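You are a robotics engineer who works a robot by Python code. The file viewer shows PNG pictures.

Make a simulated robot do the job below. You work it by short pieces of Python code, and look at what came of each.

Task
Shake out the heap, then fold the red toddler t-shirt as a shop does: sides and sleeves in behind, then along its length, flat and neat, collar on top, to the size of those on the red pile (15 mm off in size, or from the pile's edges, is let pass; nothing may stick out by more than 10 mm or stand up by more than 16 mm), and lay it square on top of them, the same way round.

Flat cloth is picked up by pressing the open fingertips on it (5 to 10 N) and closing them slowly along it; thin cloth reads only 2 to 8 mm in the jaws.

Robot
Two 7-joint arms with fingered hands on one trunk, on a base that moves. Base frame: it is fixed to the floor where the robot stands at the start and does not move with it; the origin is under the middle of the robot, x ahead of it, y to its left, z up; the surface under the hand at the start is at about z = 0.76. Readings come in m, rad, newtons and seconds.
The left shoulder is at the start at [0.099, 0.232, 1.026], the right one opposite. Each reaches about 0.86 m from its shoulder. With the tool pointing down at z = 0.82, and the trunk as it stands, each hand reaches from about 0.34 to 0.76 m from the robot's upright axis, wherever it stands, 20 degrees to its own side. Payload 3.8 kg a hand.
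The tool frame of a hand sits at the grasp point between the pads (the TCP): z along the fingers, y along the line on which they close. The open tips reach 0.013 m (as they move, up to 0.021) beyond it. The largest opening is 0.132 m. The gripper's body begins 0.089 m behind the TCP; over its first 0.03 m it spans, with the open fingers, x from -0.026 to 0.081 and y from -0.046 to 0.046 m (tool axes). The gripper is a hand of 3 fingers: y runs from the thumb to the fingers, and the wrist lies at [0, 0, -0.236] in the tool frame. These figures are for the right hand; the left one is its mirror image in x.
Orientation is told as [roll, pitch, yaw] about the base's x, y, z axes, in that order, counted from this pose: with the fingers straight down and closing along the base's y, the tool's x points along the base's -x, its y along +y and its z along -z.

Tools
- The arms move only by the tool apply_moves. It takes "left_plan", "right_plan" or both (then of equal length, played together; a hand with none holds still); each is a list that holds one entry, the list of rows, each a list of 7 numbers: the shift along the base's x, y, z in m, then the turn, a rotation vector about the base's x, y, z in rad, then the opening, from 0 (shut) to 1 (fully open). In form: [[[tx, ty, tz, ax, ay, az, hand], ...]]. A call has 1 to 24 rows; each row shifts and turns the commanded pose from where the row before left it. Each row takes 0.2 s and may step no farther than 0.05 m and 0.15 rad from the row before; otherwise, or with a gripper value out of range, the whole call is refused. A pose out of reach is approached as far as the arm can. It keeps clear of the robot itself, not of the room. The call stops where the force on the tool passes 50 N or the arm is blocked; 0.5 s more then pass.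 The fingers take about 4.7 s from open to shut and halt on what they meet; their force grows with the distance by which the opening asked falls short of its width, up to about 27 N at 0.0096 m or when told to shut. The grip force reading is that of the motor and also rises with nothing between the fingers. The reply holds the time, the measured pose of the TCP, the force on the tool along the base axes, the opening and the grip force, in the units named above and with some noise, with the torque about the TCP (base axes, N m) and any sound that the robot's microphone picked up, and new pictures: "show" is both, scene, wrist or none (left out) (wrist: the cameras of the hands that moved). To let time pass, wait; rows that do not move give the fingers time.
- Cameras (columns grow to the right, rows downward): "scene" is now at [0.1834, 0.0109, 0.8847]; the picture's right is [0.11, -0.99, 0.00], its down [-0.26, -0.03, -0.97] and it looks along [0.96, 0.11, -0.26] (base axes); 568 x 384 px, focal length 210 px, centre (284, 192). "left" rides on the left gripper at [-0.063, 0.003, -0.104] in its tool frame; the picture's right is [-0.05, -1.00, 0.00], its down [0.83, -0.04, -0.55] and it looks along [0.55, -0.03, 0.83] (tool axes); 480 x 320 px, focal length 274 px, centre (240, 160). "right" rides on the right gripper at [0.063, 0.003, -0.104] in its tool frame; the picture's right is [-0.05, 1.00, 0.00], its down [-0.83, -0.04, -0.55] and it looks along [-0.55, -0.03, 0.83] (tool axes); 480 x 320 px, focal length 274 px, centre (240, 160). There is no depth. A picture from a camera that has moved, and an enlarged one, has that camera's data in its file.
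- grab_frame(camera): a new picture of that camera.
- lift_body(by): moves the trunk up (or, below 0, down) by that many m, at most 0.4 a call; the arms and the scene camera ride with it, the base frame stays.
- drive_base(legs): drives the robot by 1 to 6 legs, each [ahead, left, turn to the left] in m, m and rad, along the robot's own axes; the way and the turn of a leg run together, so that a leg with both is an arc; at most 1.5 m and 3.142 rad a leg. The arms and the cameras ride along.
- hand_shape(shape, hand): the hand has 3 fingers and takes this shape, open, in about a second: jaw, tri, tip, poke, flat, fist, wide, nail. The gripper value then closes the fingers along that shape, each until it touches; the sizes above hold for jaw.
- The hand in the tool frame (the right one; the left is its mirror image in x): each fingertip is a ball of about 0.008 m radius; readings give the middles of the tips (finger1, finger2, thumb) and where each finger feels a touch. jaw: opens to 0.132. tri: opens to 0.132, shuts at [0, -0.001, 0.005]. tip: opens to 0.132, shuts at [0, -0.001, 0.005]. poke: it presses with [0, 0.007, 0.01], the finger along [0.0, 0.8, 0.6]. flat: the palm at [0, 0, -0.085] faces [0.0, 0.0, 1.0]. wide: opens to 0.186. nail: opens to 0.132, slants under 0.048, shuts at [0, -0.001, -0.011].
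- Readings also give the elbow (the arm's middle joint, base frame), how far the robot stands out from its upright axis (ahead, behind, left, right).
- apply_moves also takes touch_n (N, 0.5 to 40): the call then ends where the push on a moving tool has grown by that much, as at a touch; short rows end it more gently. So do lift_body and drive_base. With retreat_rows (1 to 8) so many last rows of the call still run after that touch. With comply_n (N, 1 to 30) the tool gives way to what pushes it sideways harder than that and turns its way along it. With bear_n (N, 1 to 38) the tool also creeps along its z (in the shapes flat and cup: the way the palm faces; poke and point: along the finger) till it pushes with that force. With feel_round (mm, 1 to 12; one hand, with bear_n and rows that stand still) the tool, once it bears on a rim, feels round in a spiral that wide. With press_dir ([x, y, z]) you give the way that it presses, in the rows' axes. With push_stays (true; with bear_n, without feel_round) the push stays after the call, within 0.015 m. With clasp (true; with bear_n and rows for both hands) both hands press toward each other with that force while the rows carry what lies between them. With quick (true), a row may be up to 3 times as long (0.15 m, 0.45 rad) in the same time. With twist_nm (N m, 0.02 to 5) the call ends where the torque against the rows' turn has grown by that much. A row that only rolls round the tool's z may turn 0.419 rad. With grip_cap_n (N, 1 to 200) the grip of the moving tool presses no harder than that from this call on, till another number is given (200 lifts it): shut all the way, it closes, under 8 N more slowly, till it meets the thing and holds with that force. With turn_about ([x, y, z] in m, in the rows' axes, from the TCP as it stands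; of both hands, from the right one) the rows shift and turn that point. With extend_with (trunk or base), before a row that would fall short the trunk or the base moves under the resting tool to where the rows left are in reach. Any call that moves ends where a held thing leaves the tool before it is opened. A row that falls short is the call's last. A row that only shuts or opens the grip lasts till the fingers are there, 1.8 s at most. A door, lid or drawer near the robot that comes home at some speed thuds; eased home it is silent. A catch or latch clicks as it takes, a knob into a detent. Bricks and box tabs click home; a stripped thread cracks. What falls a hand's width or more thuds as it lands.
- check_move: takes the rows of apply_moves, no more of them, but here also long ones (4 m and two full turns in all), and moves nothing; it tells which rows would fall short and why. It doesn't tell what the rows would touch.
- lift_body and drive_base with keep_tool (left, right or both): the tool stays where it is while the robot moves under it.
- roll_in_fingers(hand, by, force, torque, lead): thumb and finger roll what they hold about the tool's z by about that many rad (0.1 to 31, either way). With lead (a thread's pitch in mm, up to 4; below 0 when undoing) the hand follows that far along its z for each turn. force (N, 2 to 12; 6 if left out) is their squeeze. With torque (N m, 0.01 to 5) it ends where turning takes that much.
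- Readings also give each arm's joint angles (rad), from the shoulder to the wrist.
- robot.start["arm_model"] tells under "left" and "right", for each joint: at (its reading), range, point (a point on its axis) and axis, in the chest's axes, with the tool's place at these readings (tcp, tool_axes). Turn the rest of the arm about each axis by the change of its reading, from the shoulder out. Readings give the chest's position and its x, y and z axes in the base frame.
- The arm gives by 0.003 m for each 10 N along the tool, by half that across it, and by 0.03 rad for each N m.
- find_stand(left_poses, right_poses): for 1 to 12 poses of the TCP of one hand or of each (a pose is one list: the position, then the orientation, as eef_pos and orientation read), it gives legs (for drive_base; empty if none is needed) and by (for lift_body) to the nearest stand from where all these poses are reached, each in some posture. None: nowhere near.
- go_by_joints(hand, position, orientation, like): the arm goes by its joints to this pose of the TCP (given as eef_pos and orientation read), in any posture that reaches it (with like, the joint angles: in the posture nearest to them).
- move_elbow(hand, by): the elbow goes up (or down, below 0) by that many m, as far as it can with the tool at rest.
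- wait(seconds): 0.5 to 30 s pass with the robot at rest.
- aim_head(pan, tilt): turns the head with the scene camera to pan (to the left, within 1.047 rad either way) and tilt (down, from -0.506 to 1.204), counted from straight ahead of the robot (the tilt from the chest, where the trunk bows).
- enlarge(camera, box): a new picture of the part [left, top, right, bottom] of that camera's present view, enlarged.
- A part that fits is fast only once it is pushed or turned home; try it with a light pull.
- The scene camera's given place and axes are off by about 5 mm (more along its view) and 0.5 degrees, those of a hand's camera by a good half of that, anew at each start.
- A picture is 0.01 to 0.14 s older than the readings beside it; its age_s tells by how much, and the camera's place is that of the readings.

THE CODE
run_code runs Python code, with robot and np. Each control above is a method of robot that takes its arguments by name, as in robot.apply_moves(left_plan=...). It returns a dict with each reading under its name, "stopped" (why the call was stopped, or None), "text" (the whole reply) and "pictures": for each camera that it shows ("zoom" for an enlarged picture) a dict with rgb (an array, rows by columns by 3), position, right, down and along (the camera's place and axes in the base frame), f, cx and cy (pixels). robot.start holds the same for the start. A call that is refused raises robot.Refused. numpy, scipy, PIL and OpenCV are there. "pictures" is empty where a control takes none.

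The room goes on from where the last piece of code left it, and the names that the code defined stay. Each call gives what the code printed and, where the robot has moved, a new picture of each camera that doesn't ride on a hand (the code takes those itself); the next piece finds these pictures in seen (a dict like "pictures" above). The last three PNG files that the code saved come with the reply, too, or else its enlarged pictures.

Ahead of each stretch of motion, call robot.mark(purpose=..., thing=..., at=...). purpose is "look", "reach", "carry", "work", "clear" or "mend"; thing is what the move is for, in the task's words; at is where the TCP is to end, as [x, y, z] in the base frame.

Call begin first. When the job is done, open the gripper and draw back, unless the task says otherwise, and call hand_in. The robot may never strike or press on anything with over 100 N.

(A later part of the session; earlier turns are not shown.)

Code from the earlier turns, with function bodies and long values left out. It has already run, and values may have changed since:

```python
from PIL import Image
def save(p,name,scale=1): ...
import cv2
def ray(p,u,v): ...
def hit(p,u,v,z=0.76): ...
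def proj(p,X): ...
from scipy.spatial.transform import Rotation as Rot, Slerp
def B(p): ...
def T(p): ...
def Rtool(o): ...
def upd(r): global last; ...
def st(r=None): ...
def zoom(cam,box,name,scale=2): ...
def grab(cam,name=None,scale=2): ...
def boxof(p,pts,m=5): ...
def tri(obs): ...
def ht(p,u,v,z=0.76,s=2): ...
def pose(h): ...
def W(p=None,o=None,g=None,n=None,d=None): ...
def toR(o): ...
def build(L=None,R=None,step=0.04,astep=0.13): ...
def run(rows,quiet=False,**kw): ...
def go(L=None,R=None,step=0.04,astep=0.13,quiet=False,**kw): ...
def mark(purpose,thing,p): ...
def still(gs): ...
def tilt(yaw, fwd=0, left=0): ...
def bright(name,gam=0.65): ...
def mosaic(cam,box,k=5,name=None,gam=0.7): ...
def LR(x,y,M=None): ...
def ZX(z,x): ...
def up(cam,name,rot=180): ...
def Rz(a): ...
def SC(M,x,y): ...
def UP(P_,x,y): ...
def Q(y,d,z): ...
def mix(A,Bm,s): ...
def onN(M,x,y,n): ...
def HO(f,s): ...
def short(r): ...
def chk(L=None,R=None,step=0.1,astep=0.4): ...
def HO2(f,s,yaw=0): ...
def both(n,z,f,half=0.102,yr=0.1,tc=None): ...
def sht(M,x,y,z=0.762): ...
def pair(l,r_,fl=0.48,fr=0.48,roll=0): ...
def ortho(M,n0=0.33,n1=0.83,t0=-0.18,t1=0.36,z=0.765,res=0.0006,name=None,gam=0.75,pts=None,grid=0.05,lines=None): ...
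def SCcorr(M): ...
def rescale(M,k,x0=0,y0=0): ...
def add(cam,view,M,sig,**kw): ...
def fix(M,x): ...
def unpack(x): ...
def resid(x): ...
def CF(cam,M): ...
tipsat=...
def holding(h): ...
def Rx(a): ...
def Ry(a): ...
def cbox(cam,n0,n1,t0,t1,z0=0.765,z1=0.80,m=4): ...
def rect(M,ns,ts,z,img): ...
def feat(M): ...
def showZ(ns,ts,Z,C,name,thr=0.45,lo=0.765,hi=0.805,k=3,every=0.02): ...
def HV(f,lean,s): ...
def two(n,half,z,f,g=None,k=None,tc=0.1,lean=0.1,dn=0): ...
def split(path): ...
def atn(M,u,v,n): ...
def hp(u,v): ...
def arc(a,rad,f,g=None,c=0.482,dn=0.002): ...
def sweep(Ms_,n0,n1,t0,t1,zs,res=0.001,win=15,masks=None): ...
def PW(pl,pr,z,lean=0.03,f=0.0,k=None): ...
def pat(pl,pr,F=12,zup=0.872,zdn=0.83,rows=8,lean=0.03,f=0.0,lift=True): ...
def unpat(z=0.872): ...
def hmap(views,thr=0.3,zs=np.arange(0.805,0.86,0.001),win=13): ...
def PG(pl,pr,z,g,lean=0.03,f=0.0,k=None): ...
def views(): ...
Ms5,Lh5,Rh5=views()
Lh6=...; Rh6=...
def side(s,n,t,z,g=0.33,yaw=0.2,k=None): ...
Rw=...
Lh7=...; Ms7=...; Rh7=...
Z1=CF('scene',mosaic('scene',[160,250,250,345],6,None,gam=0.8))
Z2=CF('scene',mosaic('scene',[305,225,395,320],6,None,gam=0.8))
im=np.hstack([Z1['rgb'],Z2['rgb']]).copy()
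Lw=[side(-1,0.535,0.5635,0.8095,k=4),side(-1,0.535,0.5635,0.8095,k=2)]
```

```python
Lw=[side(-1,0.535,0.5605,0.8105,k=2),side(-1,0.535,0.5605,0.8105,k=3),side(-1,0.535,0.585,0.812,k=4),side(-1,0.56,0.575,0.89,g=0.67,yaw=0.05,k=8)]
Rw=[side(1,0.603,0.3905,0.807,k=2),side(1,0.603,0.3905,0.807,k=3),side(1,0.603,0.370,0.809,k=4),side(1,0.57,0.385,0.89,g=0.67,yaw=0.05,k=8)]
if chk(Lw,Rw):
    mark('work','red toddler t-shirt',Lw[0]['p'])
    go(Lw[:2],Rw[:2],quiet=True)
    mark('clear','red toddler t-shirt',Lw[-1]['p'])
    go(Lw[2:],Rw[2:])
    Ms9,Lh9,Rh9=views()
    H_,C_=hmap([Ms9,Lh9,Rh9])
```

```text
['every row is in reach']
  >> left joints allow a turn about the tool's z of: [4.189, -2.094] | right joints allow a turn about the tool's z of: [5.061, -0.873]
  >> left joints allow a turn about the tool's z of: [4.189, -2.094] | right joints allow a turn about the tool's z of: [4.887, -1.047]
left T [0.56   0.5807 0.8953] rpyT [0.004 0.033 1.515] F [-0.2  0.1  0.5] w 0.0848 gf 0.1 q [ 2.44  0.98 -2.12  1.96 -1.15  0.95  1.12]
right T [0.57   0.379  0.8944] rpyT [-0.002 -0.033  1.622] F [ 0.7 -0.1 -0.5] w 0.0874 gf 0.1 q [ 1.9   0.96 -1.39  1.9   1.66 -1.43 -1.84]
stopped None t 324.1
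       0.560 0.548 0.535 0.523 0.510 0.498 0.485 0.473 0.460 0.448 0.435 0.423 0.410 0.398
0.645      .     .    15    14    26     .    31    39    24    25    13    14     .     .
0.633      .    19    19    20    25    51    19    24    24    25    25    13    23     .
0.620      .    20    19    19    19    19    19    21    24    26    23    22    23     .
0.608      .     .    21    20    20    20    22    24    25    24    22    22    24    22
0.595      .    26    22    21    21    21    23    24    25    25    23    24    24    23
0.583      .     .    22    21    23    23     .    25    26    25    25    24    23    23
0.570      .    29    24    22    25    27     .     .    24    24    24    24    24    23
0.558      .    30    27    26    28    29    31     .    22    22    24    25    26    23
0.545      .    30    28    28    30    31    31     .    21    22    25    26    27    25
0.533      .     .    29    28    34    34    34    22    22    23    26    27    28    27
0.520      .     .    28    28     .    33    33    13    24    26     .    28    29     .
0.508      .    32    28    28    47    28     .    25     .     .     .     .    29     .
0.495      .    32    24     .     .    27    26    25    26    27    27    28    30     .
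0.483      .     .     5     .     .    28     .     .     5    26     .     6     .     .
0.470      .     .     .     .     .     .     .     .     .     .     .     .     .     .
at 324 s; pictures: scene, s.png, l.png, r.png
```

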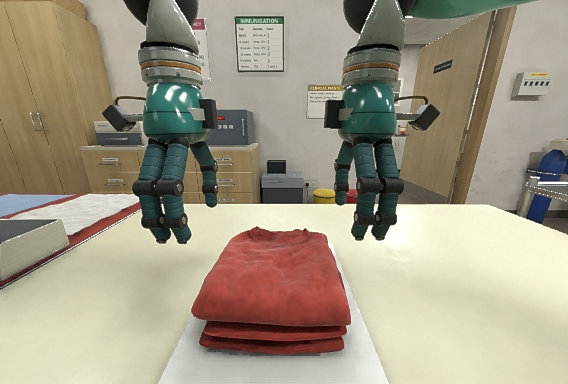

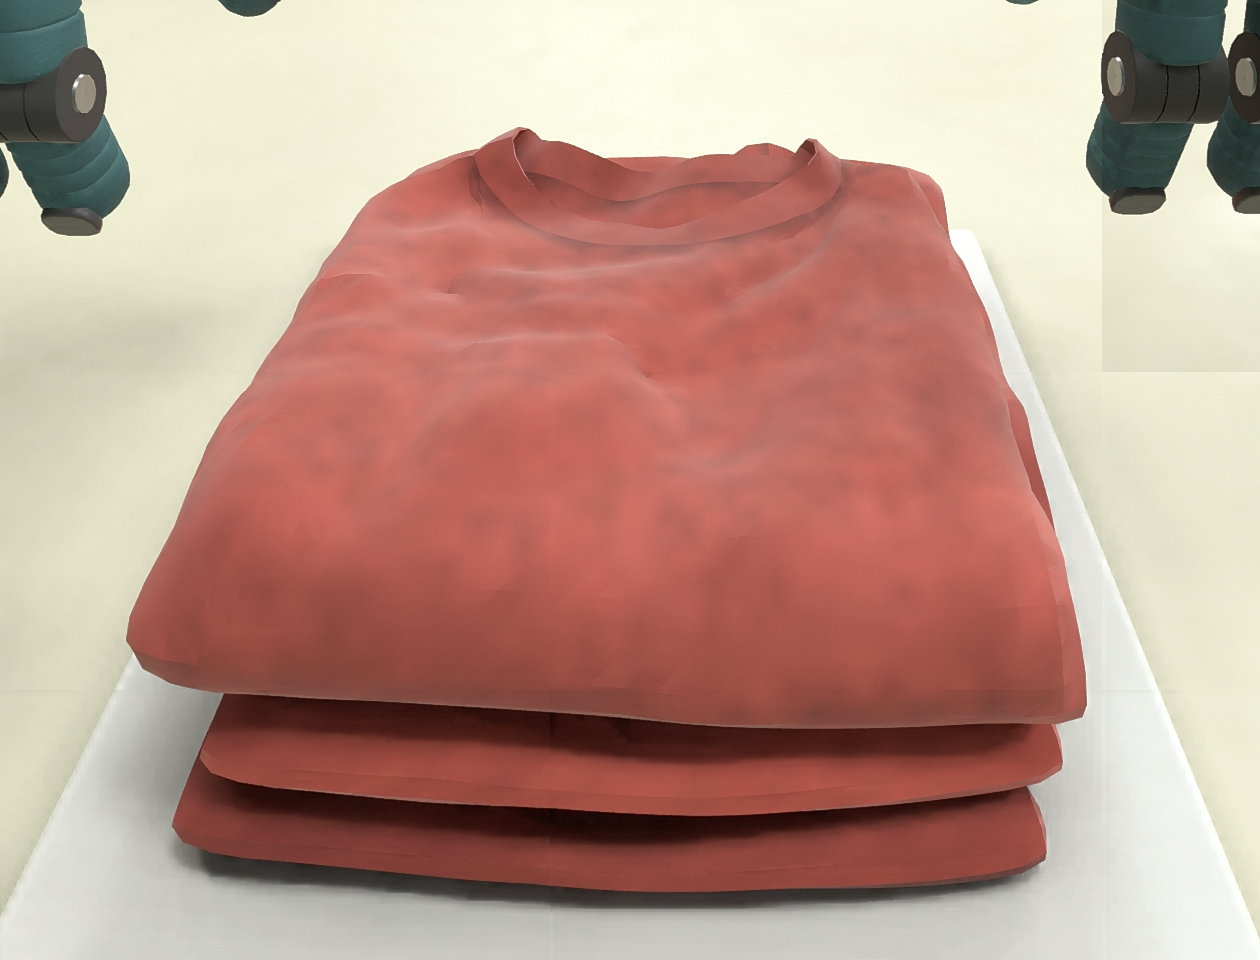

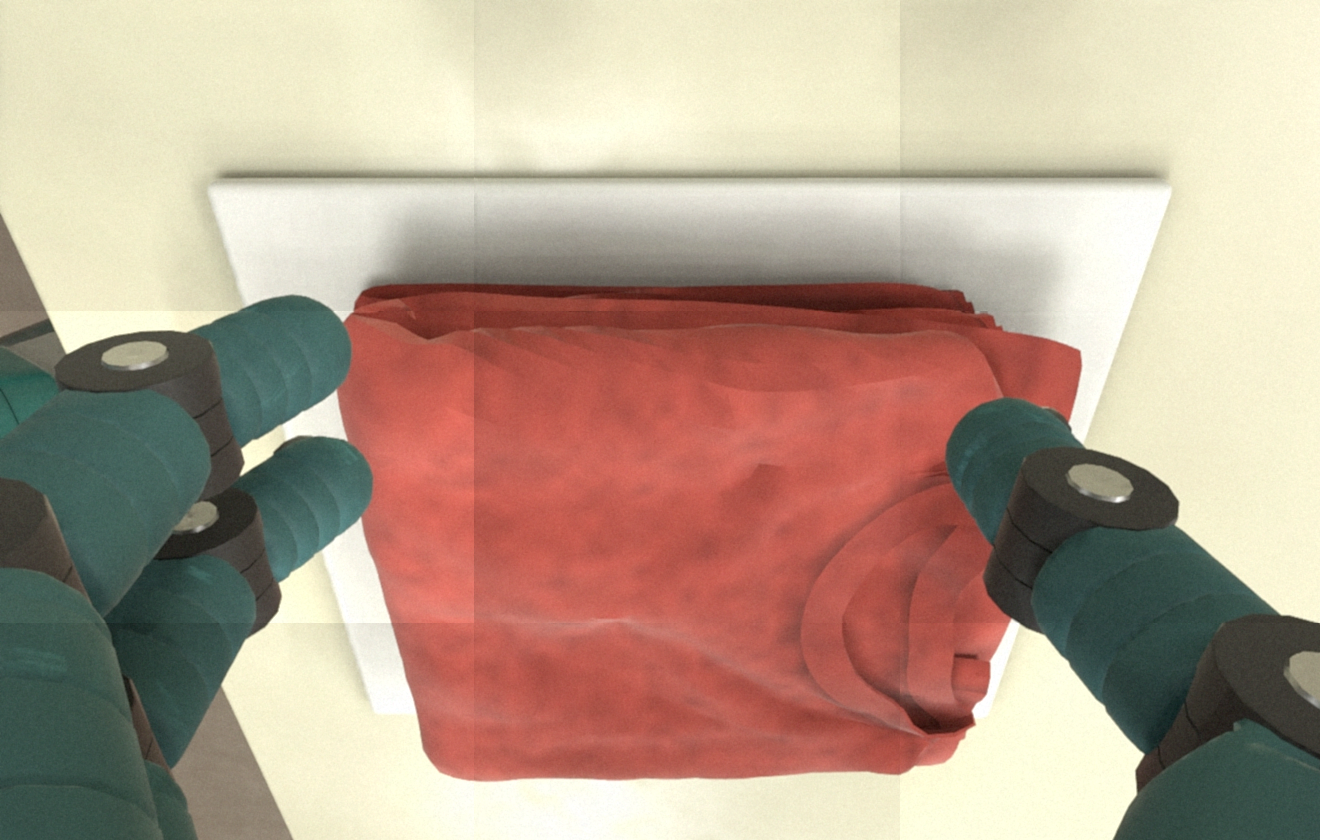

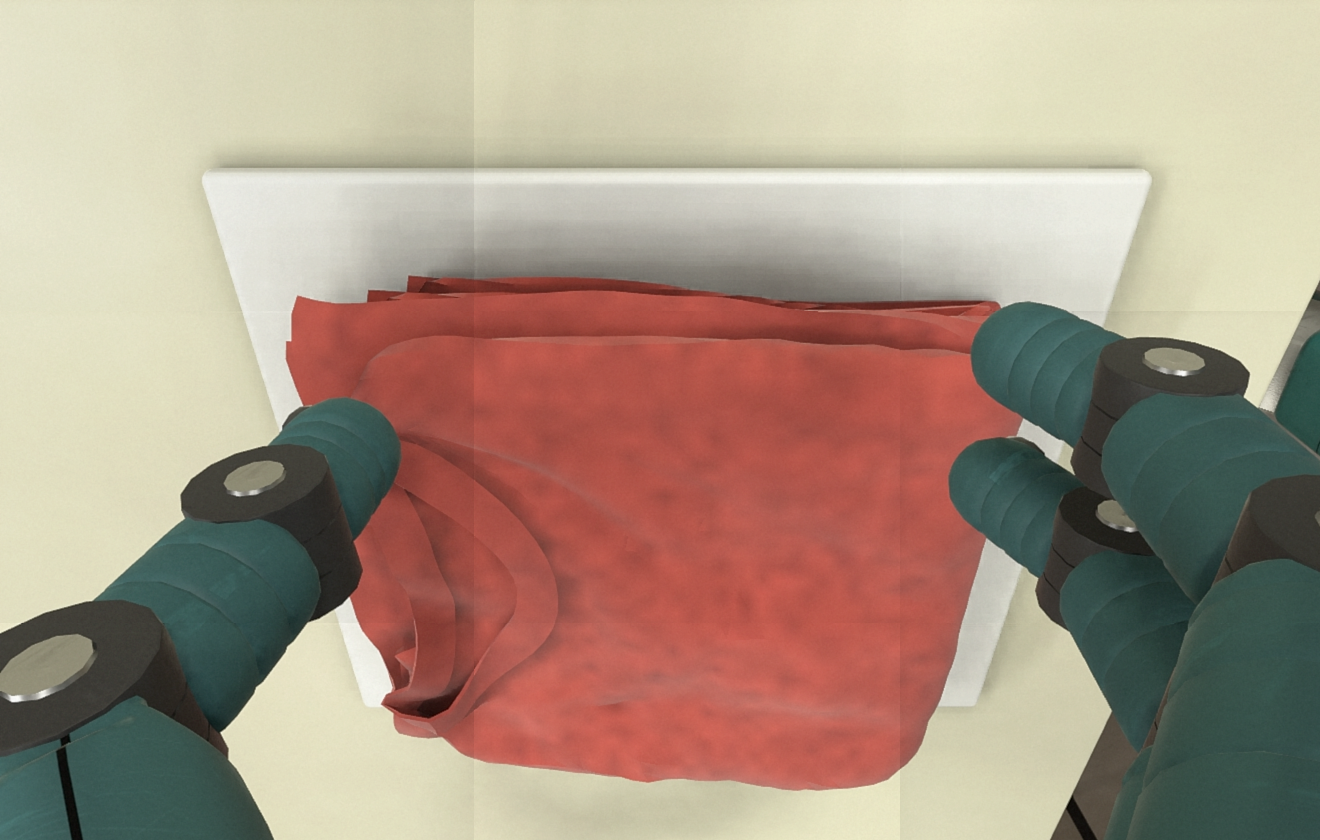

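```python
print('cams',T(Lh9['position']).round(3),T(Rh9['position']).round(3))
print('board L',[T(hit(Lh9,u,v,0.768))[:2].round(4) for u,v in[(210,180),(1171,182),(372,713)]],'R',[T(hit(Rh9,u,v,0.768))[:2].round(4) for u,v in[(203,171),(1150,171),(975,706)]])
print('foldL',tri([(Ms9,128,640),(Lh9,352,314)]),'hemL',tri([(Lh9,1081,352),(Rh9,399,733)]),'hemR',tri([(Lh9,945,764),(Rh9,298,296)]))
print('neckR',tri([(Ms9,812,139),(Lh9,975,724)]),'neckL',tri([(Ms9,523,127),(Rh9,383,704)]))
for z in (0.802,0.808):
    print(z,'L low',[T(hit(Lh9,u,v,z))[:2].round(4) for u,v in[(440,293),(560,296),(700,301),(800,309),(900,322),(1000,331)]])
    print(z,'R low',[T(hit(Rh9,u,v,z))[:2].round(4) for u,v in[(298,296),(400,302),(520,294),(640,292),(740,298),(820,308),(930,312)]])
print('Lh7',[(z,T(hit(Lh7,650,461,z))[:2].round(4),T(hit(Lh6,700,309,z))[:2].round(4),T(hit(Lh5,540,163,z))[:2].round(4)) for z in(0.80,0.804,0.808)])
print('pile low L',[(z,T(hit(Lh7,650,419,z))[:2].round(4),T(hit(Lh6,700,297,z))[:2].round(4),T(hit(Lh9,620,285,z))[:2].round(4),T(hit(Lh5,850,177,z))[:2].round(4),T(hit(Lh9,870,283,z))[:2].round(4),T(hit(Lh7,1100,367,z))[:2].round(4)) for z in(0.774,0.778,0.782)])
print('pile low R',[(z,T(hit(Rh7,700,436,z))[:2].round(4),T(hit(Rh6,590,251,z))[:2].round(4),T(hit(Rh9,550,278,z))[:2].round(4)) for z in(0.774,0.778,0.782)])
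```

```text
cams [0.559 0.648 0.995] [0.571 0.311 0.995]
board L [array([0.4361, 0.5857]), array([0.6951, 0.5837]), array([0.4332, 0.3642])] R [array([0.6941, 0.3721]), array([0.4413, 0.3712]), array([0.4388, 0.5893])]
foldL (array([0.4848, 0.5667, 0.8136]), array([0.0004, 0.0004])) hemL (array([0.6633, 0.554 , 0.8094]), array([0.0007, 0.0007])) hemR (array([0.6589, 0.3895, 0.8107]), array([0.0012, 0.0012]))
neckR (array([0.6579, 0.4303, 0.8254]), array([0., 0.])) neckL (array([0.6581, 0.518 , 0.8279]), array([0.0013, 0.0013]))
0.802 L low [array([0.503 , 0.5673]), array([0.5328, 0.5664]), array([0.5677, 0.5649]), array([0.5929, 0.5626]), array([0.6185, 0.559 ]), array([0.6444, 0.5564])]
0.802 R low [array([0.6617, 0.393 ]), array([0.6366, 0.3945]), array([0.6064, 0.3922]), array([0.5767, 0.3916]), array([0.5518, 0.3931]), array([0.5317, 0.3956]), array([0.504 , 0.3966])]
0.808 L low [array([0.5047, 0.5698]), array([0.5336, 0.5689]), array([0.5675, 0.5675]), array([0.5918, 0.5653]), array([0.6167, 0.5617]), array([0.6417, 0.5592])]
0.808 R low [array([0.6589, 0.3904]), array([0.6346, 0.3919]), array([0.6053, 0.3897]), array([0.5765, 0.3891]), array([0.5525, 0.3905]), array([0.5329, 0.393 ]), array([0.5061, 0.3939])]
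Lh7 [(0.8, array([0.5312, 0.5654]), array([0.5428, 0.5654]), array([0.5351, 0.5656])), (0.804, array([0.5317, 0.5681]), array([0.5425, 0.5672]), array([0.5356, 0.5666])), (0.808, array([0.5322, 0.5707]), array([0.5423, 0.5689]), array([0.5361, 0.5677]))]
pile low L [(0.774, array([0.5297, 0.5582]), array([0.5443, 0.5575]), array([0.5462, 0.5578]), array([0.6127, 0.5591]), array([0.6167, 0.558 ]), array([0.617 , 0.5568])), (0.778, array([0.5301, 0.5606]), array([0.544 , 0.5591]), array([0.5464, 0.5594]), array([0.6117, 0.5601]), array([0.6157, 0.5597]), array([0.615 , 0.5592])), (0.782, array([0.5306, 0.563 ]), array([0.5438, 0.5608]), array([0.5467, 0.561 ]), array([0.6107, 0.5612]), array([0.6146, 0.5613]), array([0.613 , 0.5616]))]
pile low R [(0.774, array([0.5953, 0.3993]), array([0.5934, 0.3989]), array([0.6027, 0.3992])), (0.778, array([0.5959, 0.3969]), array([0.5931, 0.3975]), array([0.6021, 0.3976])), (0.782, array([0.5965, 0.3944]), array([0.5927, 0.396 ]), array([0.6015, 0.396 ]))]
at 324 s; pictures: none, as the robot has not moved
```

```python
gl,yl=0.28,0.225;gr,yr=0.45,0.157
Lw=[side(-1,0.522,0.588,0.84,gl,yl,k=8),side(-1,0.522,0.587,0.8025,gl,yl,k=3),side(-1,0.522,0.5605,0.8025,gl,yl,k=7),side(-1,0.522,0.5605,0.8025,gl,yl,k=3)]
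Rw=[side(1,0.607,0.371,0.84,gr,yr,k=8),side(1,0.607,0.372,0.804,gr,yr,k=3),side(1,0.607,0.3925,0.804,gr,yr,k=7),side(1,0.607,0.3925,0.804,gr,yr,k=3)]
if chk(Lw,Rw):
    mark('work','red toddler t-shirt',Lw[-1]['p'])
    go(Lw,Rw,step=0.02,astep=0.08)
    for h in('left','right'): print(h,[q.round(4) for q in tipsat(h,0)])
    Ms10,Lh10,Rh10=views()
```

```text
['every row is in reach']
  >> left joints allow a turn about the tool's z of: [4.189, -2.094] | right joints allow a turn about the tool's z of: [5.061, -0.873]
left T [0.5237 0.5667 0.8062] rpyT [0.002 0.026 1.351] F [-0.4  0.7  0.2] w 0.0357 gf 0.0 q [ 2.3   0.84 -2.18  2.04 -1.41  0.77  1.23]
right T [0.6083 0.3864 0.809 ] rpyT [ 0.003 -0.032  1.722] F [ 0.7 -0.1 -0.5] w 0.0594 gf 0.2 q [ 1.78  0.84 -1.46  1.69  1.55 -1.32 -2.05]
stopped None t 328.4
left [array([0.4996, 0.5846, 0.8007]), array([0.496 , 0.5604, 0.8022]), array([0.5506, 0.5607, 0.8023])]
right [array([0.5733, 0.3687, 0.8036]), array([0.5708, 0.3934, 0.805 ]), array([0.647 , 0.3917, 0.8053])]
at 329 s; pictures: scene, s.png, l.png, r.png
```

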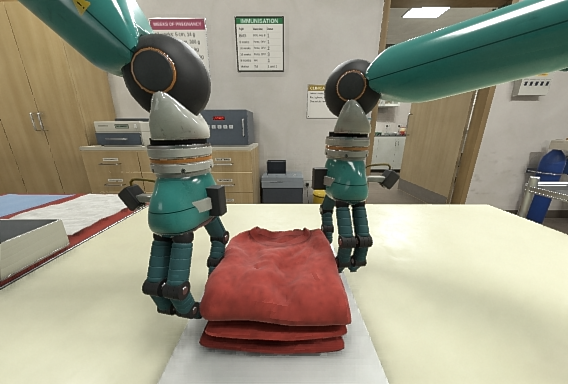

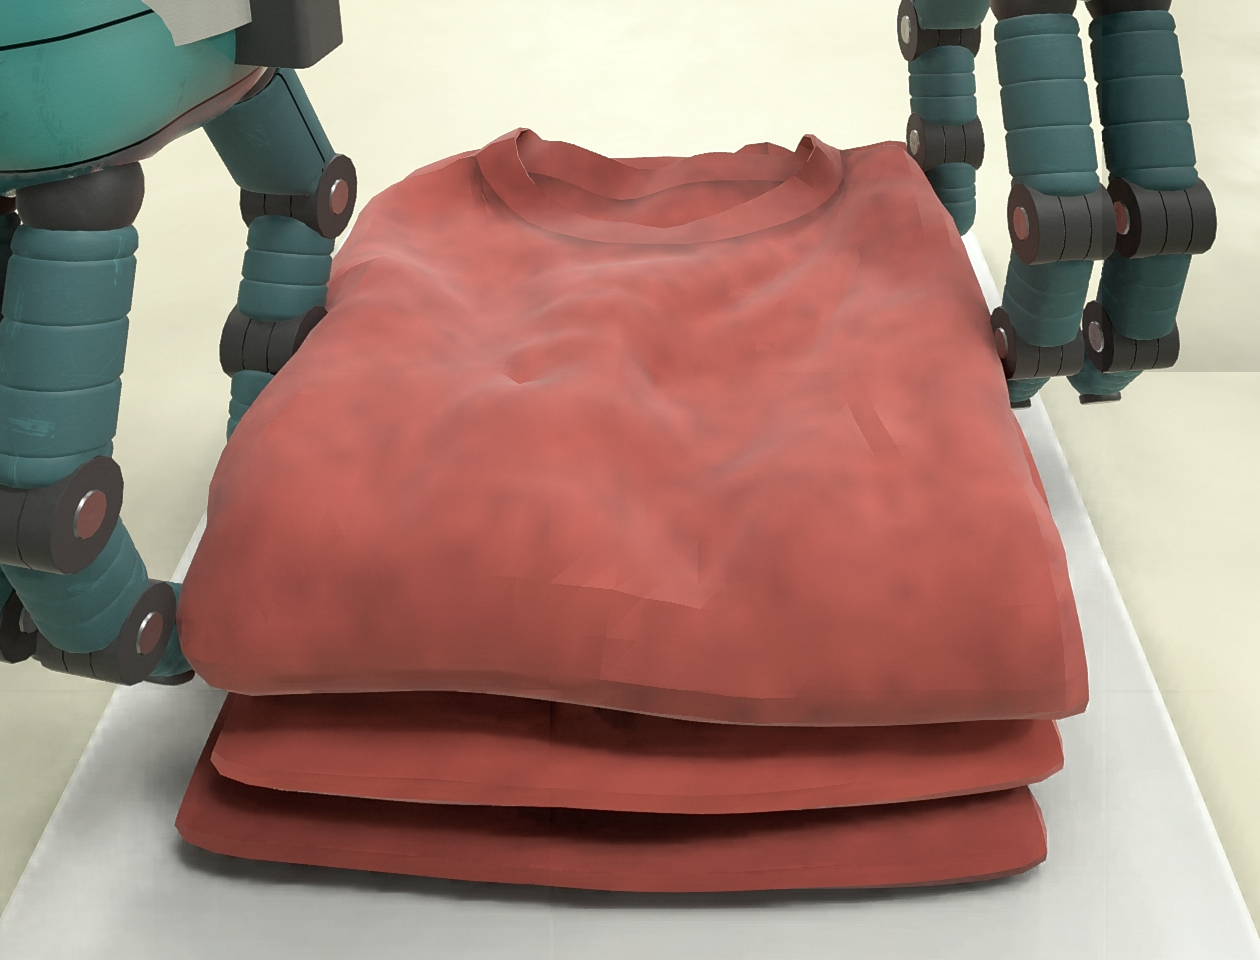

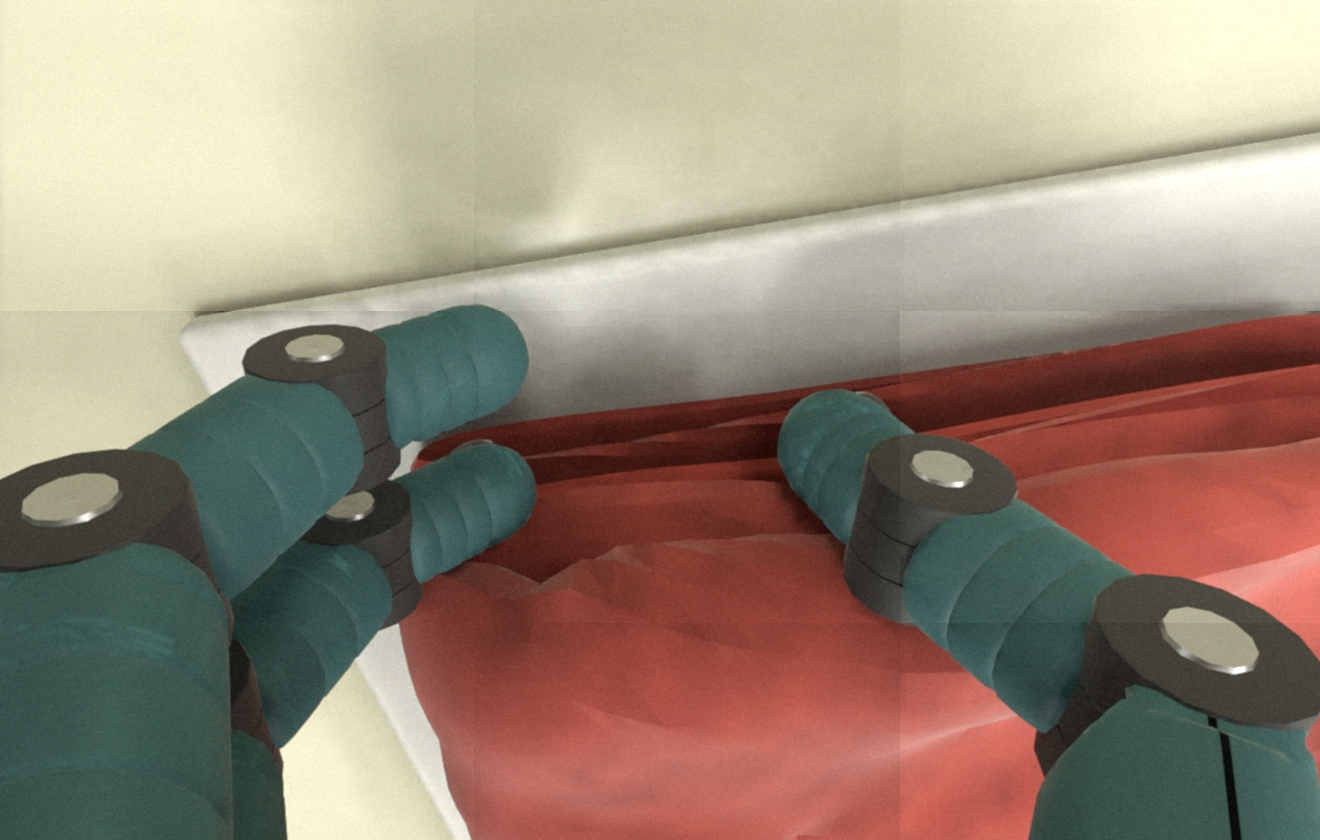

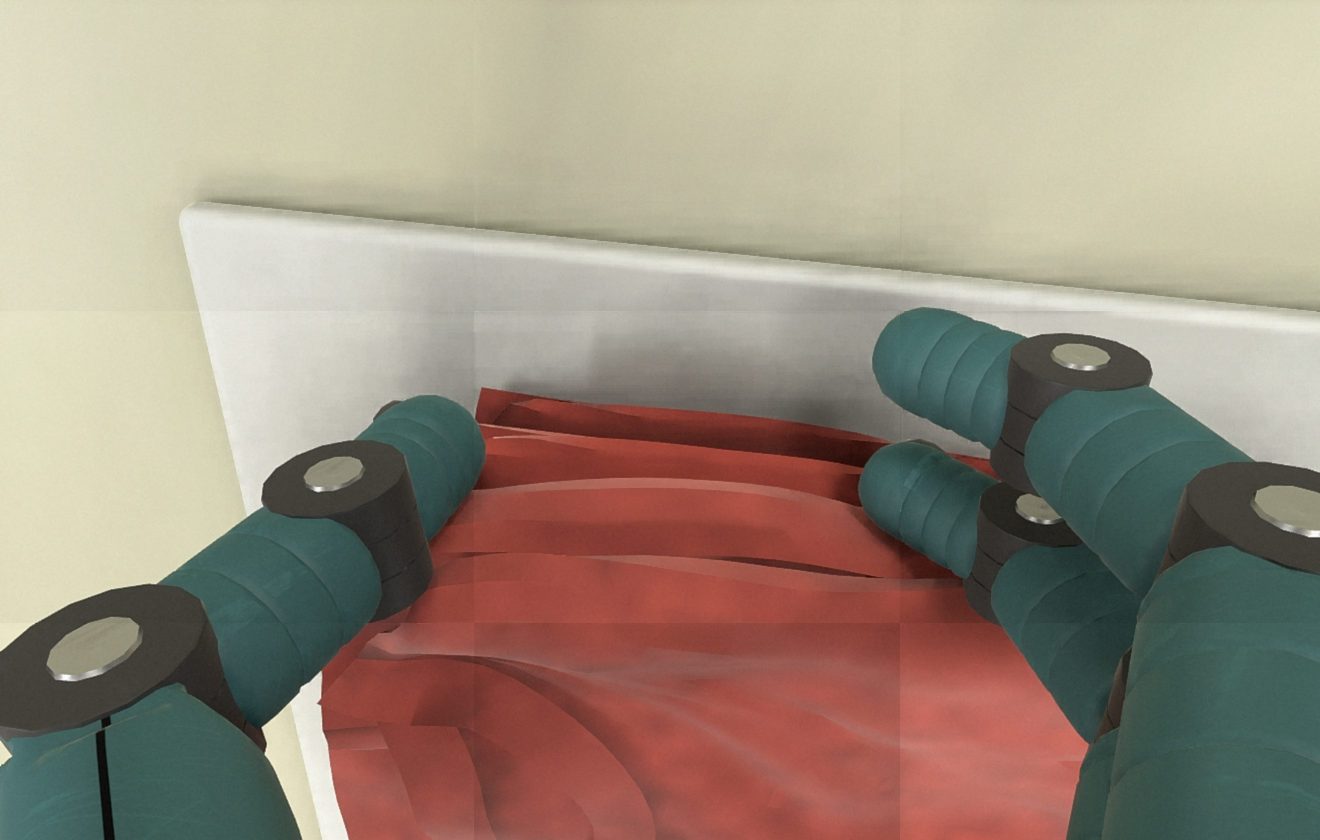

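```python
Lw=[side(-1,0.522,0.5605,0.8025,gl,yl,k=3),side(-1,0.522,0.584,0.803,gl,yl,k=5),side(-1,0.56,0.575,0.89,g=0.67,yaw=0.05,k=9)]
Rw=[side(1,0.607,0.3925,0.804,gr,yr,k=3),side(1,0.607,0.372,0.804,gr,yr,k=5),side(1,0.57,0.385,0.89,g=0.67,yaw=0.05,k=9)]
mark('clear','red toddler t-shirt',Lw[-1]['p'])
go(Lw[1:],Rw[1:])
Ms11,Lh11,Rh11=views()
H_,C_=hmap([Ms11,Lh11,Rh11])
```

```text
>> left joints allow a turn about the tool's z of: [4.189, -2.094] | right joints allow a turn about the tool's z of: [4.887, -1.047]
left T [0.5589 0.5814 0.8961] rpyT [0.    0.033 1.52 ] F [0.2 0.2 0.4] w 0.0867 gf 0.1 q [ 2.43  0.99 -2.11  1.97 -1.16  0.96  1.13]
right T [0.5712 0.3786 0.8948] rpyT [-0.005 -0.028  1.628] F [ 0.8  0.1 -0.6] w 0.0848 gf 0.0 q [ 1.9   0.96 -1.38  1.9   1.66 -1.44 -1.84]
stopped None t 331.9
       0.560 0.548 0.535 0.523 0.510 0.498 0.485 0.473 0.460 0.448 0.435 0.423 0.410 0.398
0.645      .     .    15    14    27     .    31    39    24    25    26    15     .     .
0.633      .    19    19    20    25    52    19    24    24    25    25    13    23     .
0.620      .    21    19    19    19    19    20    21    24    26    23    22    23    22
0.608      .     .    21    20    20    20    22    23    25    24    22    22    24    23
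0.595      .    26    22    21    21    21    23    24    25    25    23    24    25    24
0.583      .     .    22    22    23    26     .    25    26    25    25    24    24    24
0.570      .    29     .    23    26    28     .     .    24    24    24    25    25    24
0.558      .    40    28     .    28    30    31     .    22    22    24    26    27    25
0.545      .    32    30    29     .    32    31     .    21    22    25    27    28    26
0.533      .     .    30    29     .    35    34    22    22    24    26    28    28    27
0.520      .     .    30    30     .    35    34     .    24    26     .    28    29     .
0.508      .    36    30    30     .     7     .    25     .     .     .     .    30     .
0.495      .    36    37     .     .     7    52    25    27    28    28    28    30     .
0.483      .     .     .     .    31    30     .    26     5    26     .     7     .     .
0.470      .     .     .     .     .     .     .     .     .     .     .     .     .     .
at 332 s; pictures: scene, s.png, l.png, r.png
```

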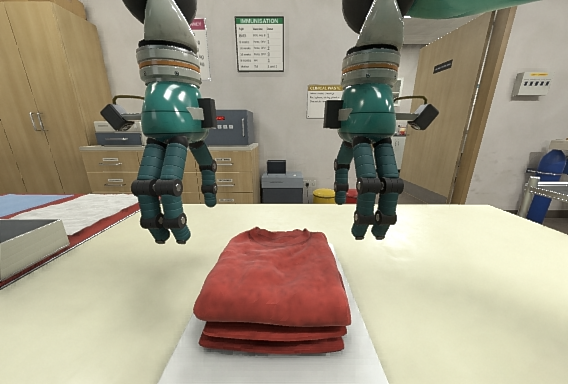

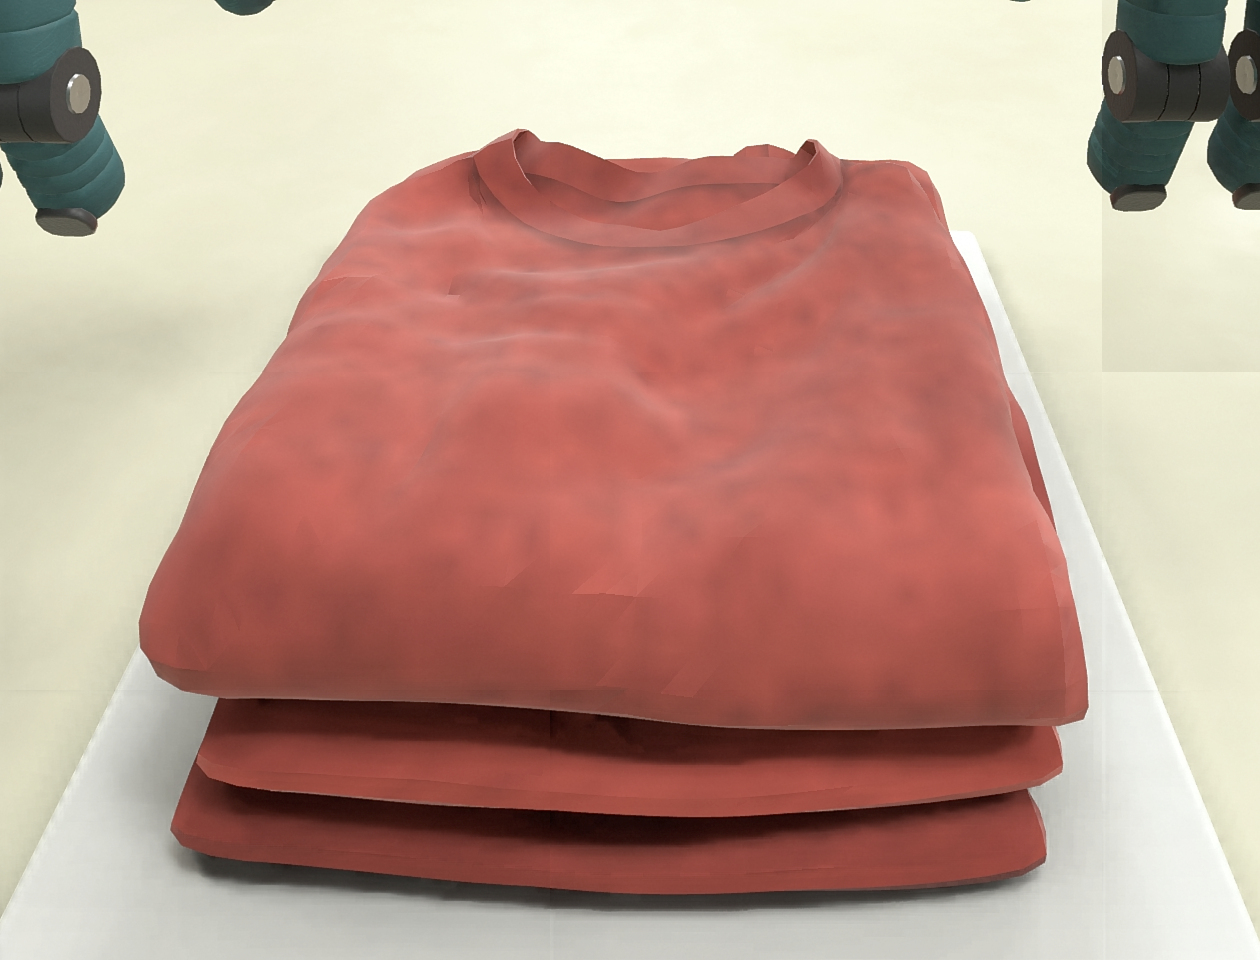

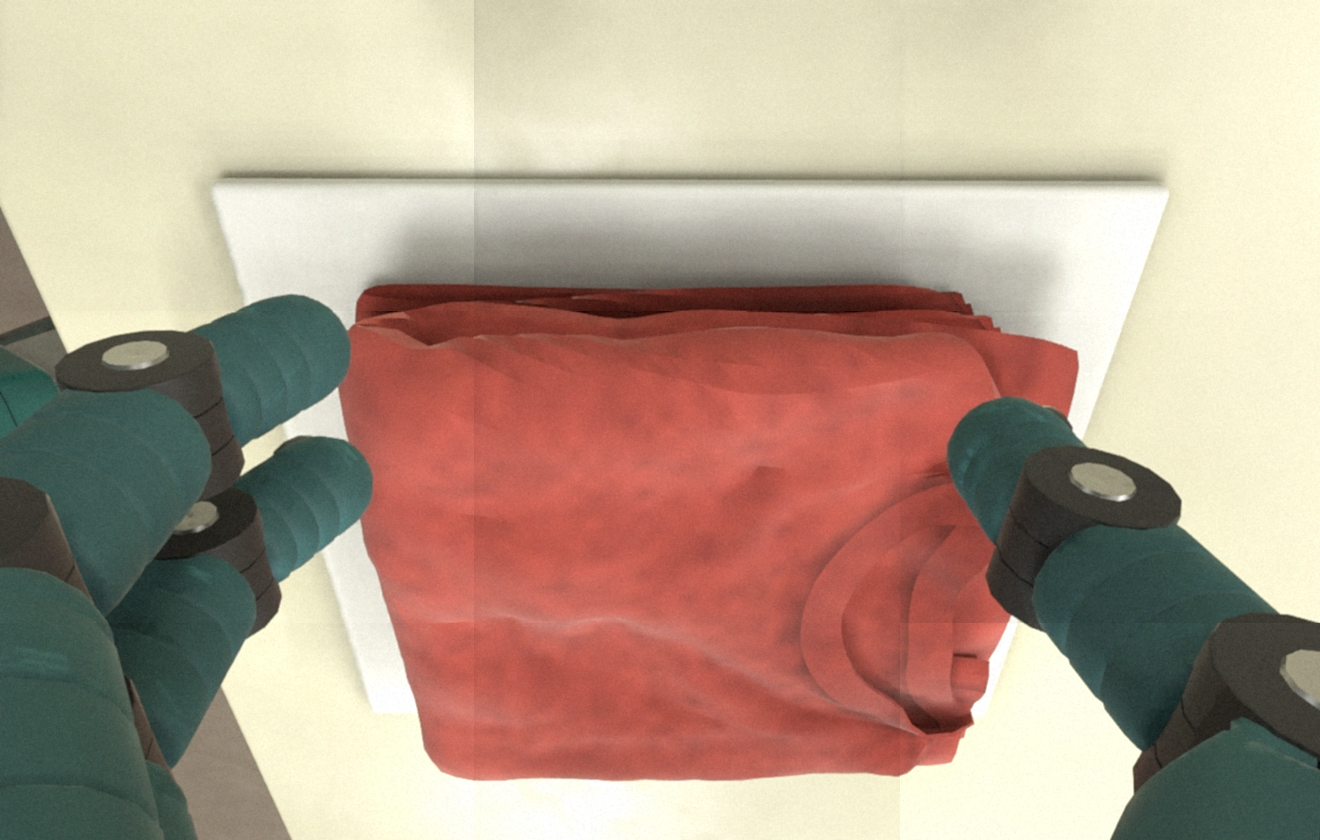

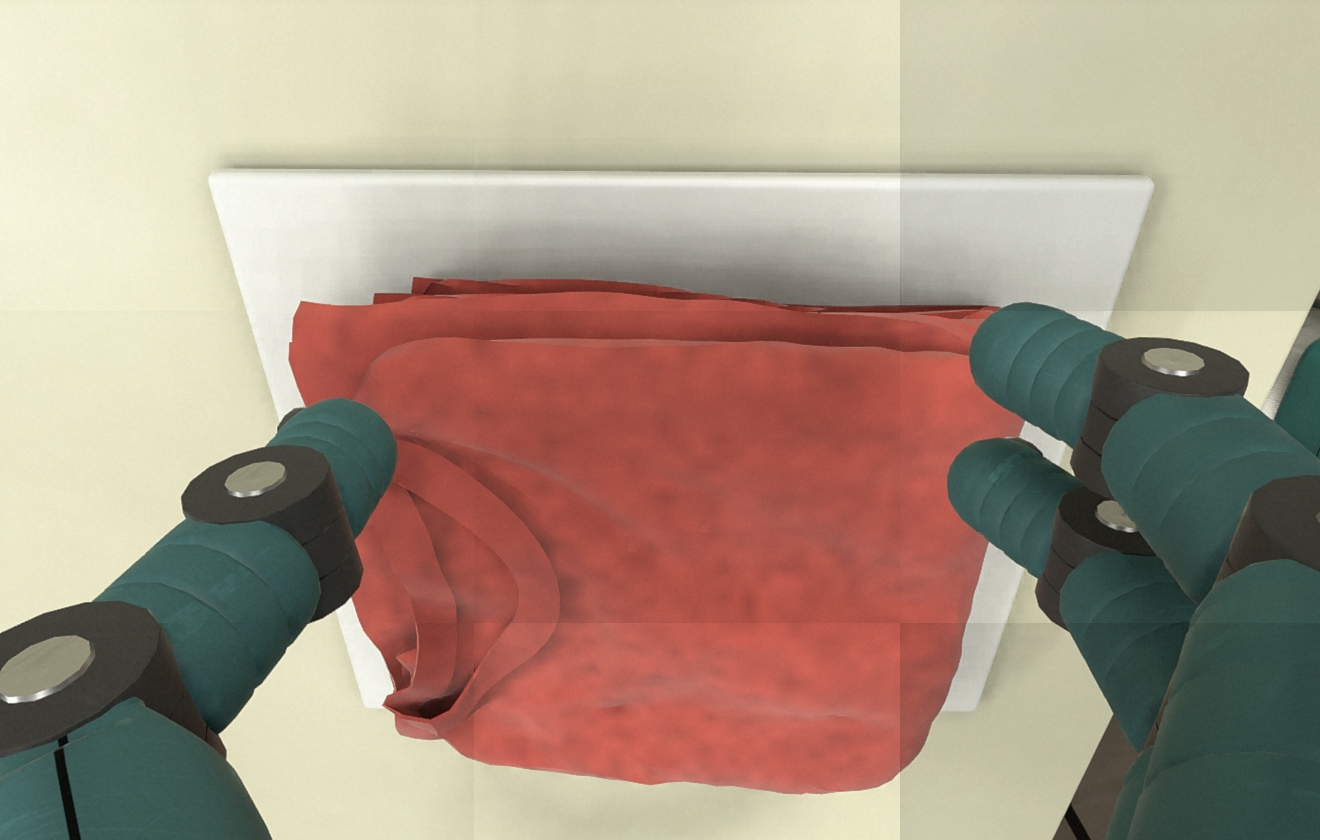

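```python
Rm=Rot.from_rotvec([0,0,-1.0]).as_matrix()@HV(0,0,-1)
g=0.29
Lw=[W([0.519,0.523,0.862],Rm,g,n=9),W([0.519,0.523,0.835],Rm,g,n=2),W([0.519,0.520,0.807],Rm,g,n=4),W([0.519,0.520,0.807],Rm,g,n=4)]
Rw=[W([0.565,0.375,0.915],HV(0,0.03,1),1.0,n=9),W(None,None,1.0,n=2),W(None,None,1.0,n=4),W(None,None,1.0,n=4)]
if chk(Lw,Rw):
    mark('work','red toddler t-shirt',[0.519,0.52,0.807])
    go(Lw,Rw,step=0.025,astep=0.12)
    print([q.round(4) for q in tipsat('left',0)])
    Lw=[W([0.519,0.520,0.85],Rm,g,n=3),W([0.555,0.585,0.915],HV(0,0.03,-1),1.0,n=14)]
    mark('clear','red toddler t-shirt',[0.555,0.585,0.915])
    go(Lw,None,step=0.025,astep=0.12)
    Ms12,Lh12,Rh12=views()
    H_,C_=hmap([Ms12,Lh12,Rh12])
```

```text
['every row is in reach']
  >> left joints allow a turn about the tool's z of: [3.491, -2.967] | right joints allow a turn about the tool's z of: [4.887, -1.222]
left T [0.5196 0.5202 0.8099] rpyT [-0.005 -0.002  0.569] F [-0.3  1.1  8.5] w 0.0374 gf 0.0 q [ 2.27  0.74 -2.05  1.99 -1.42  0.87  0.55]
right T [0.5652 0.3757 0.9148] rpyT [ 0.002 -0.028  1.572] F [ 0.7  0.  -0.5] w 0.1321 gf 0.0 q [ 1.93  0.99 -1.35  1.92  1.7  -1.47 -1.78]
stopped None t 336.0
[array([0.5143, 0.5497, 0.805 ]), array([0.4958, 0.5364, 0.8054]), array([0.5345, 0.4966, 0.8067])]
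  >> left joints allow a turn about the tool's z of: [4.189, -2.094]
left T [0.5549 0.5865 0.9112] rpyT [0.002 0.028 1.572] F [-0.   0.2  0.3] w 0.1321 gf 0.1 q [ 2.48  1.01 -2.11  1.99 -1.14  0.98  1.17]
right T [0.5654 0.375  0.915 ] rpyT [ 0.002 -0.028  1.572] F [ 0.7  0.  -0.5] w 0.1321 gf 0.1 q [ 1.93  0.99 -1.36  1.92  1.7  -1.47 -1.79]
stopped None t 340.3
       0.560 0.548 0.535 0.523 0.510 0.498 0.485 0.473 0.460 0.448 0.435 0.423 0.410 0.398
0.645      .     .     .     .     .     .    20    41    25    25    26    28     .     .
0.633      .    25    26    26    25    54    19    23    24    24    25    12    23     .
0.620      .    22    19    19    19    19    19    21    24    25    22    22    23     .
0.608      .     .    21    19    19    19    21    23    24    24    22    22    24    22
0.595      .    27    24    22    20    20    22    23    24    25    23    24    25    24
0.583      .    28    26    24    24    22    23    23    25    25    24    24    24    24
0.570      .    30    27    25    26    27     .    39    26    24    24    24    25    23
0.558      .    30    28    27    26     .    34     .     8    23    24    25    26    25
0.545      .    31    29    24    23     .    35     .     .    23    26    27    27    26
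0.533      .    30    28    25    25    31    34     .    24    25    27    28    28    27
0.520      .     .    29    28    27     .    32    12    12    27    28    29    29     .
0.508      .     .    29    28    47     .    29    28    28    28    28    29    30     .
0.495      .    32    28     .    46    28    28    28    28    29    28     .     .    24
0.483      .    25    30    24     5    27     .     .    28    27     .     .     .     .
0.470      .     .     .     .     .     .     .     .     .     .     .     .     .     .
at 340 s; pictures: scene, s.png, l.png, r.png
```

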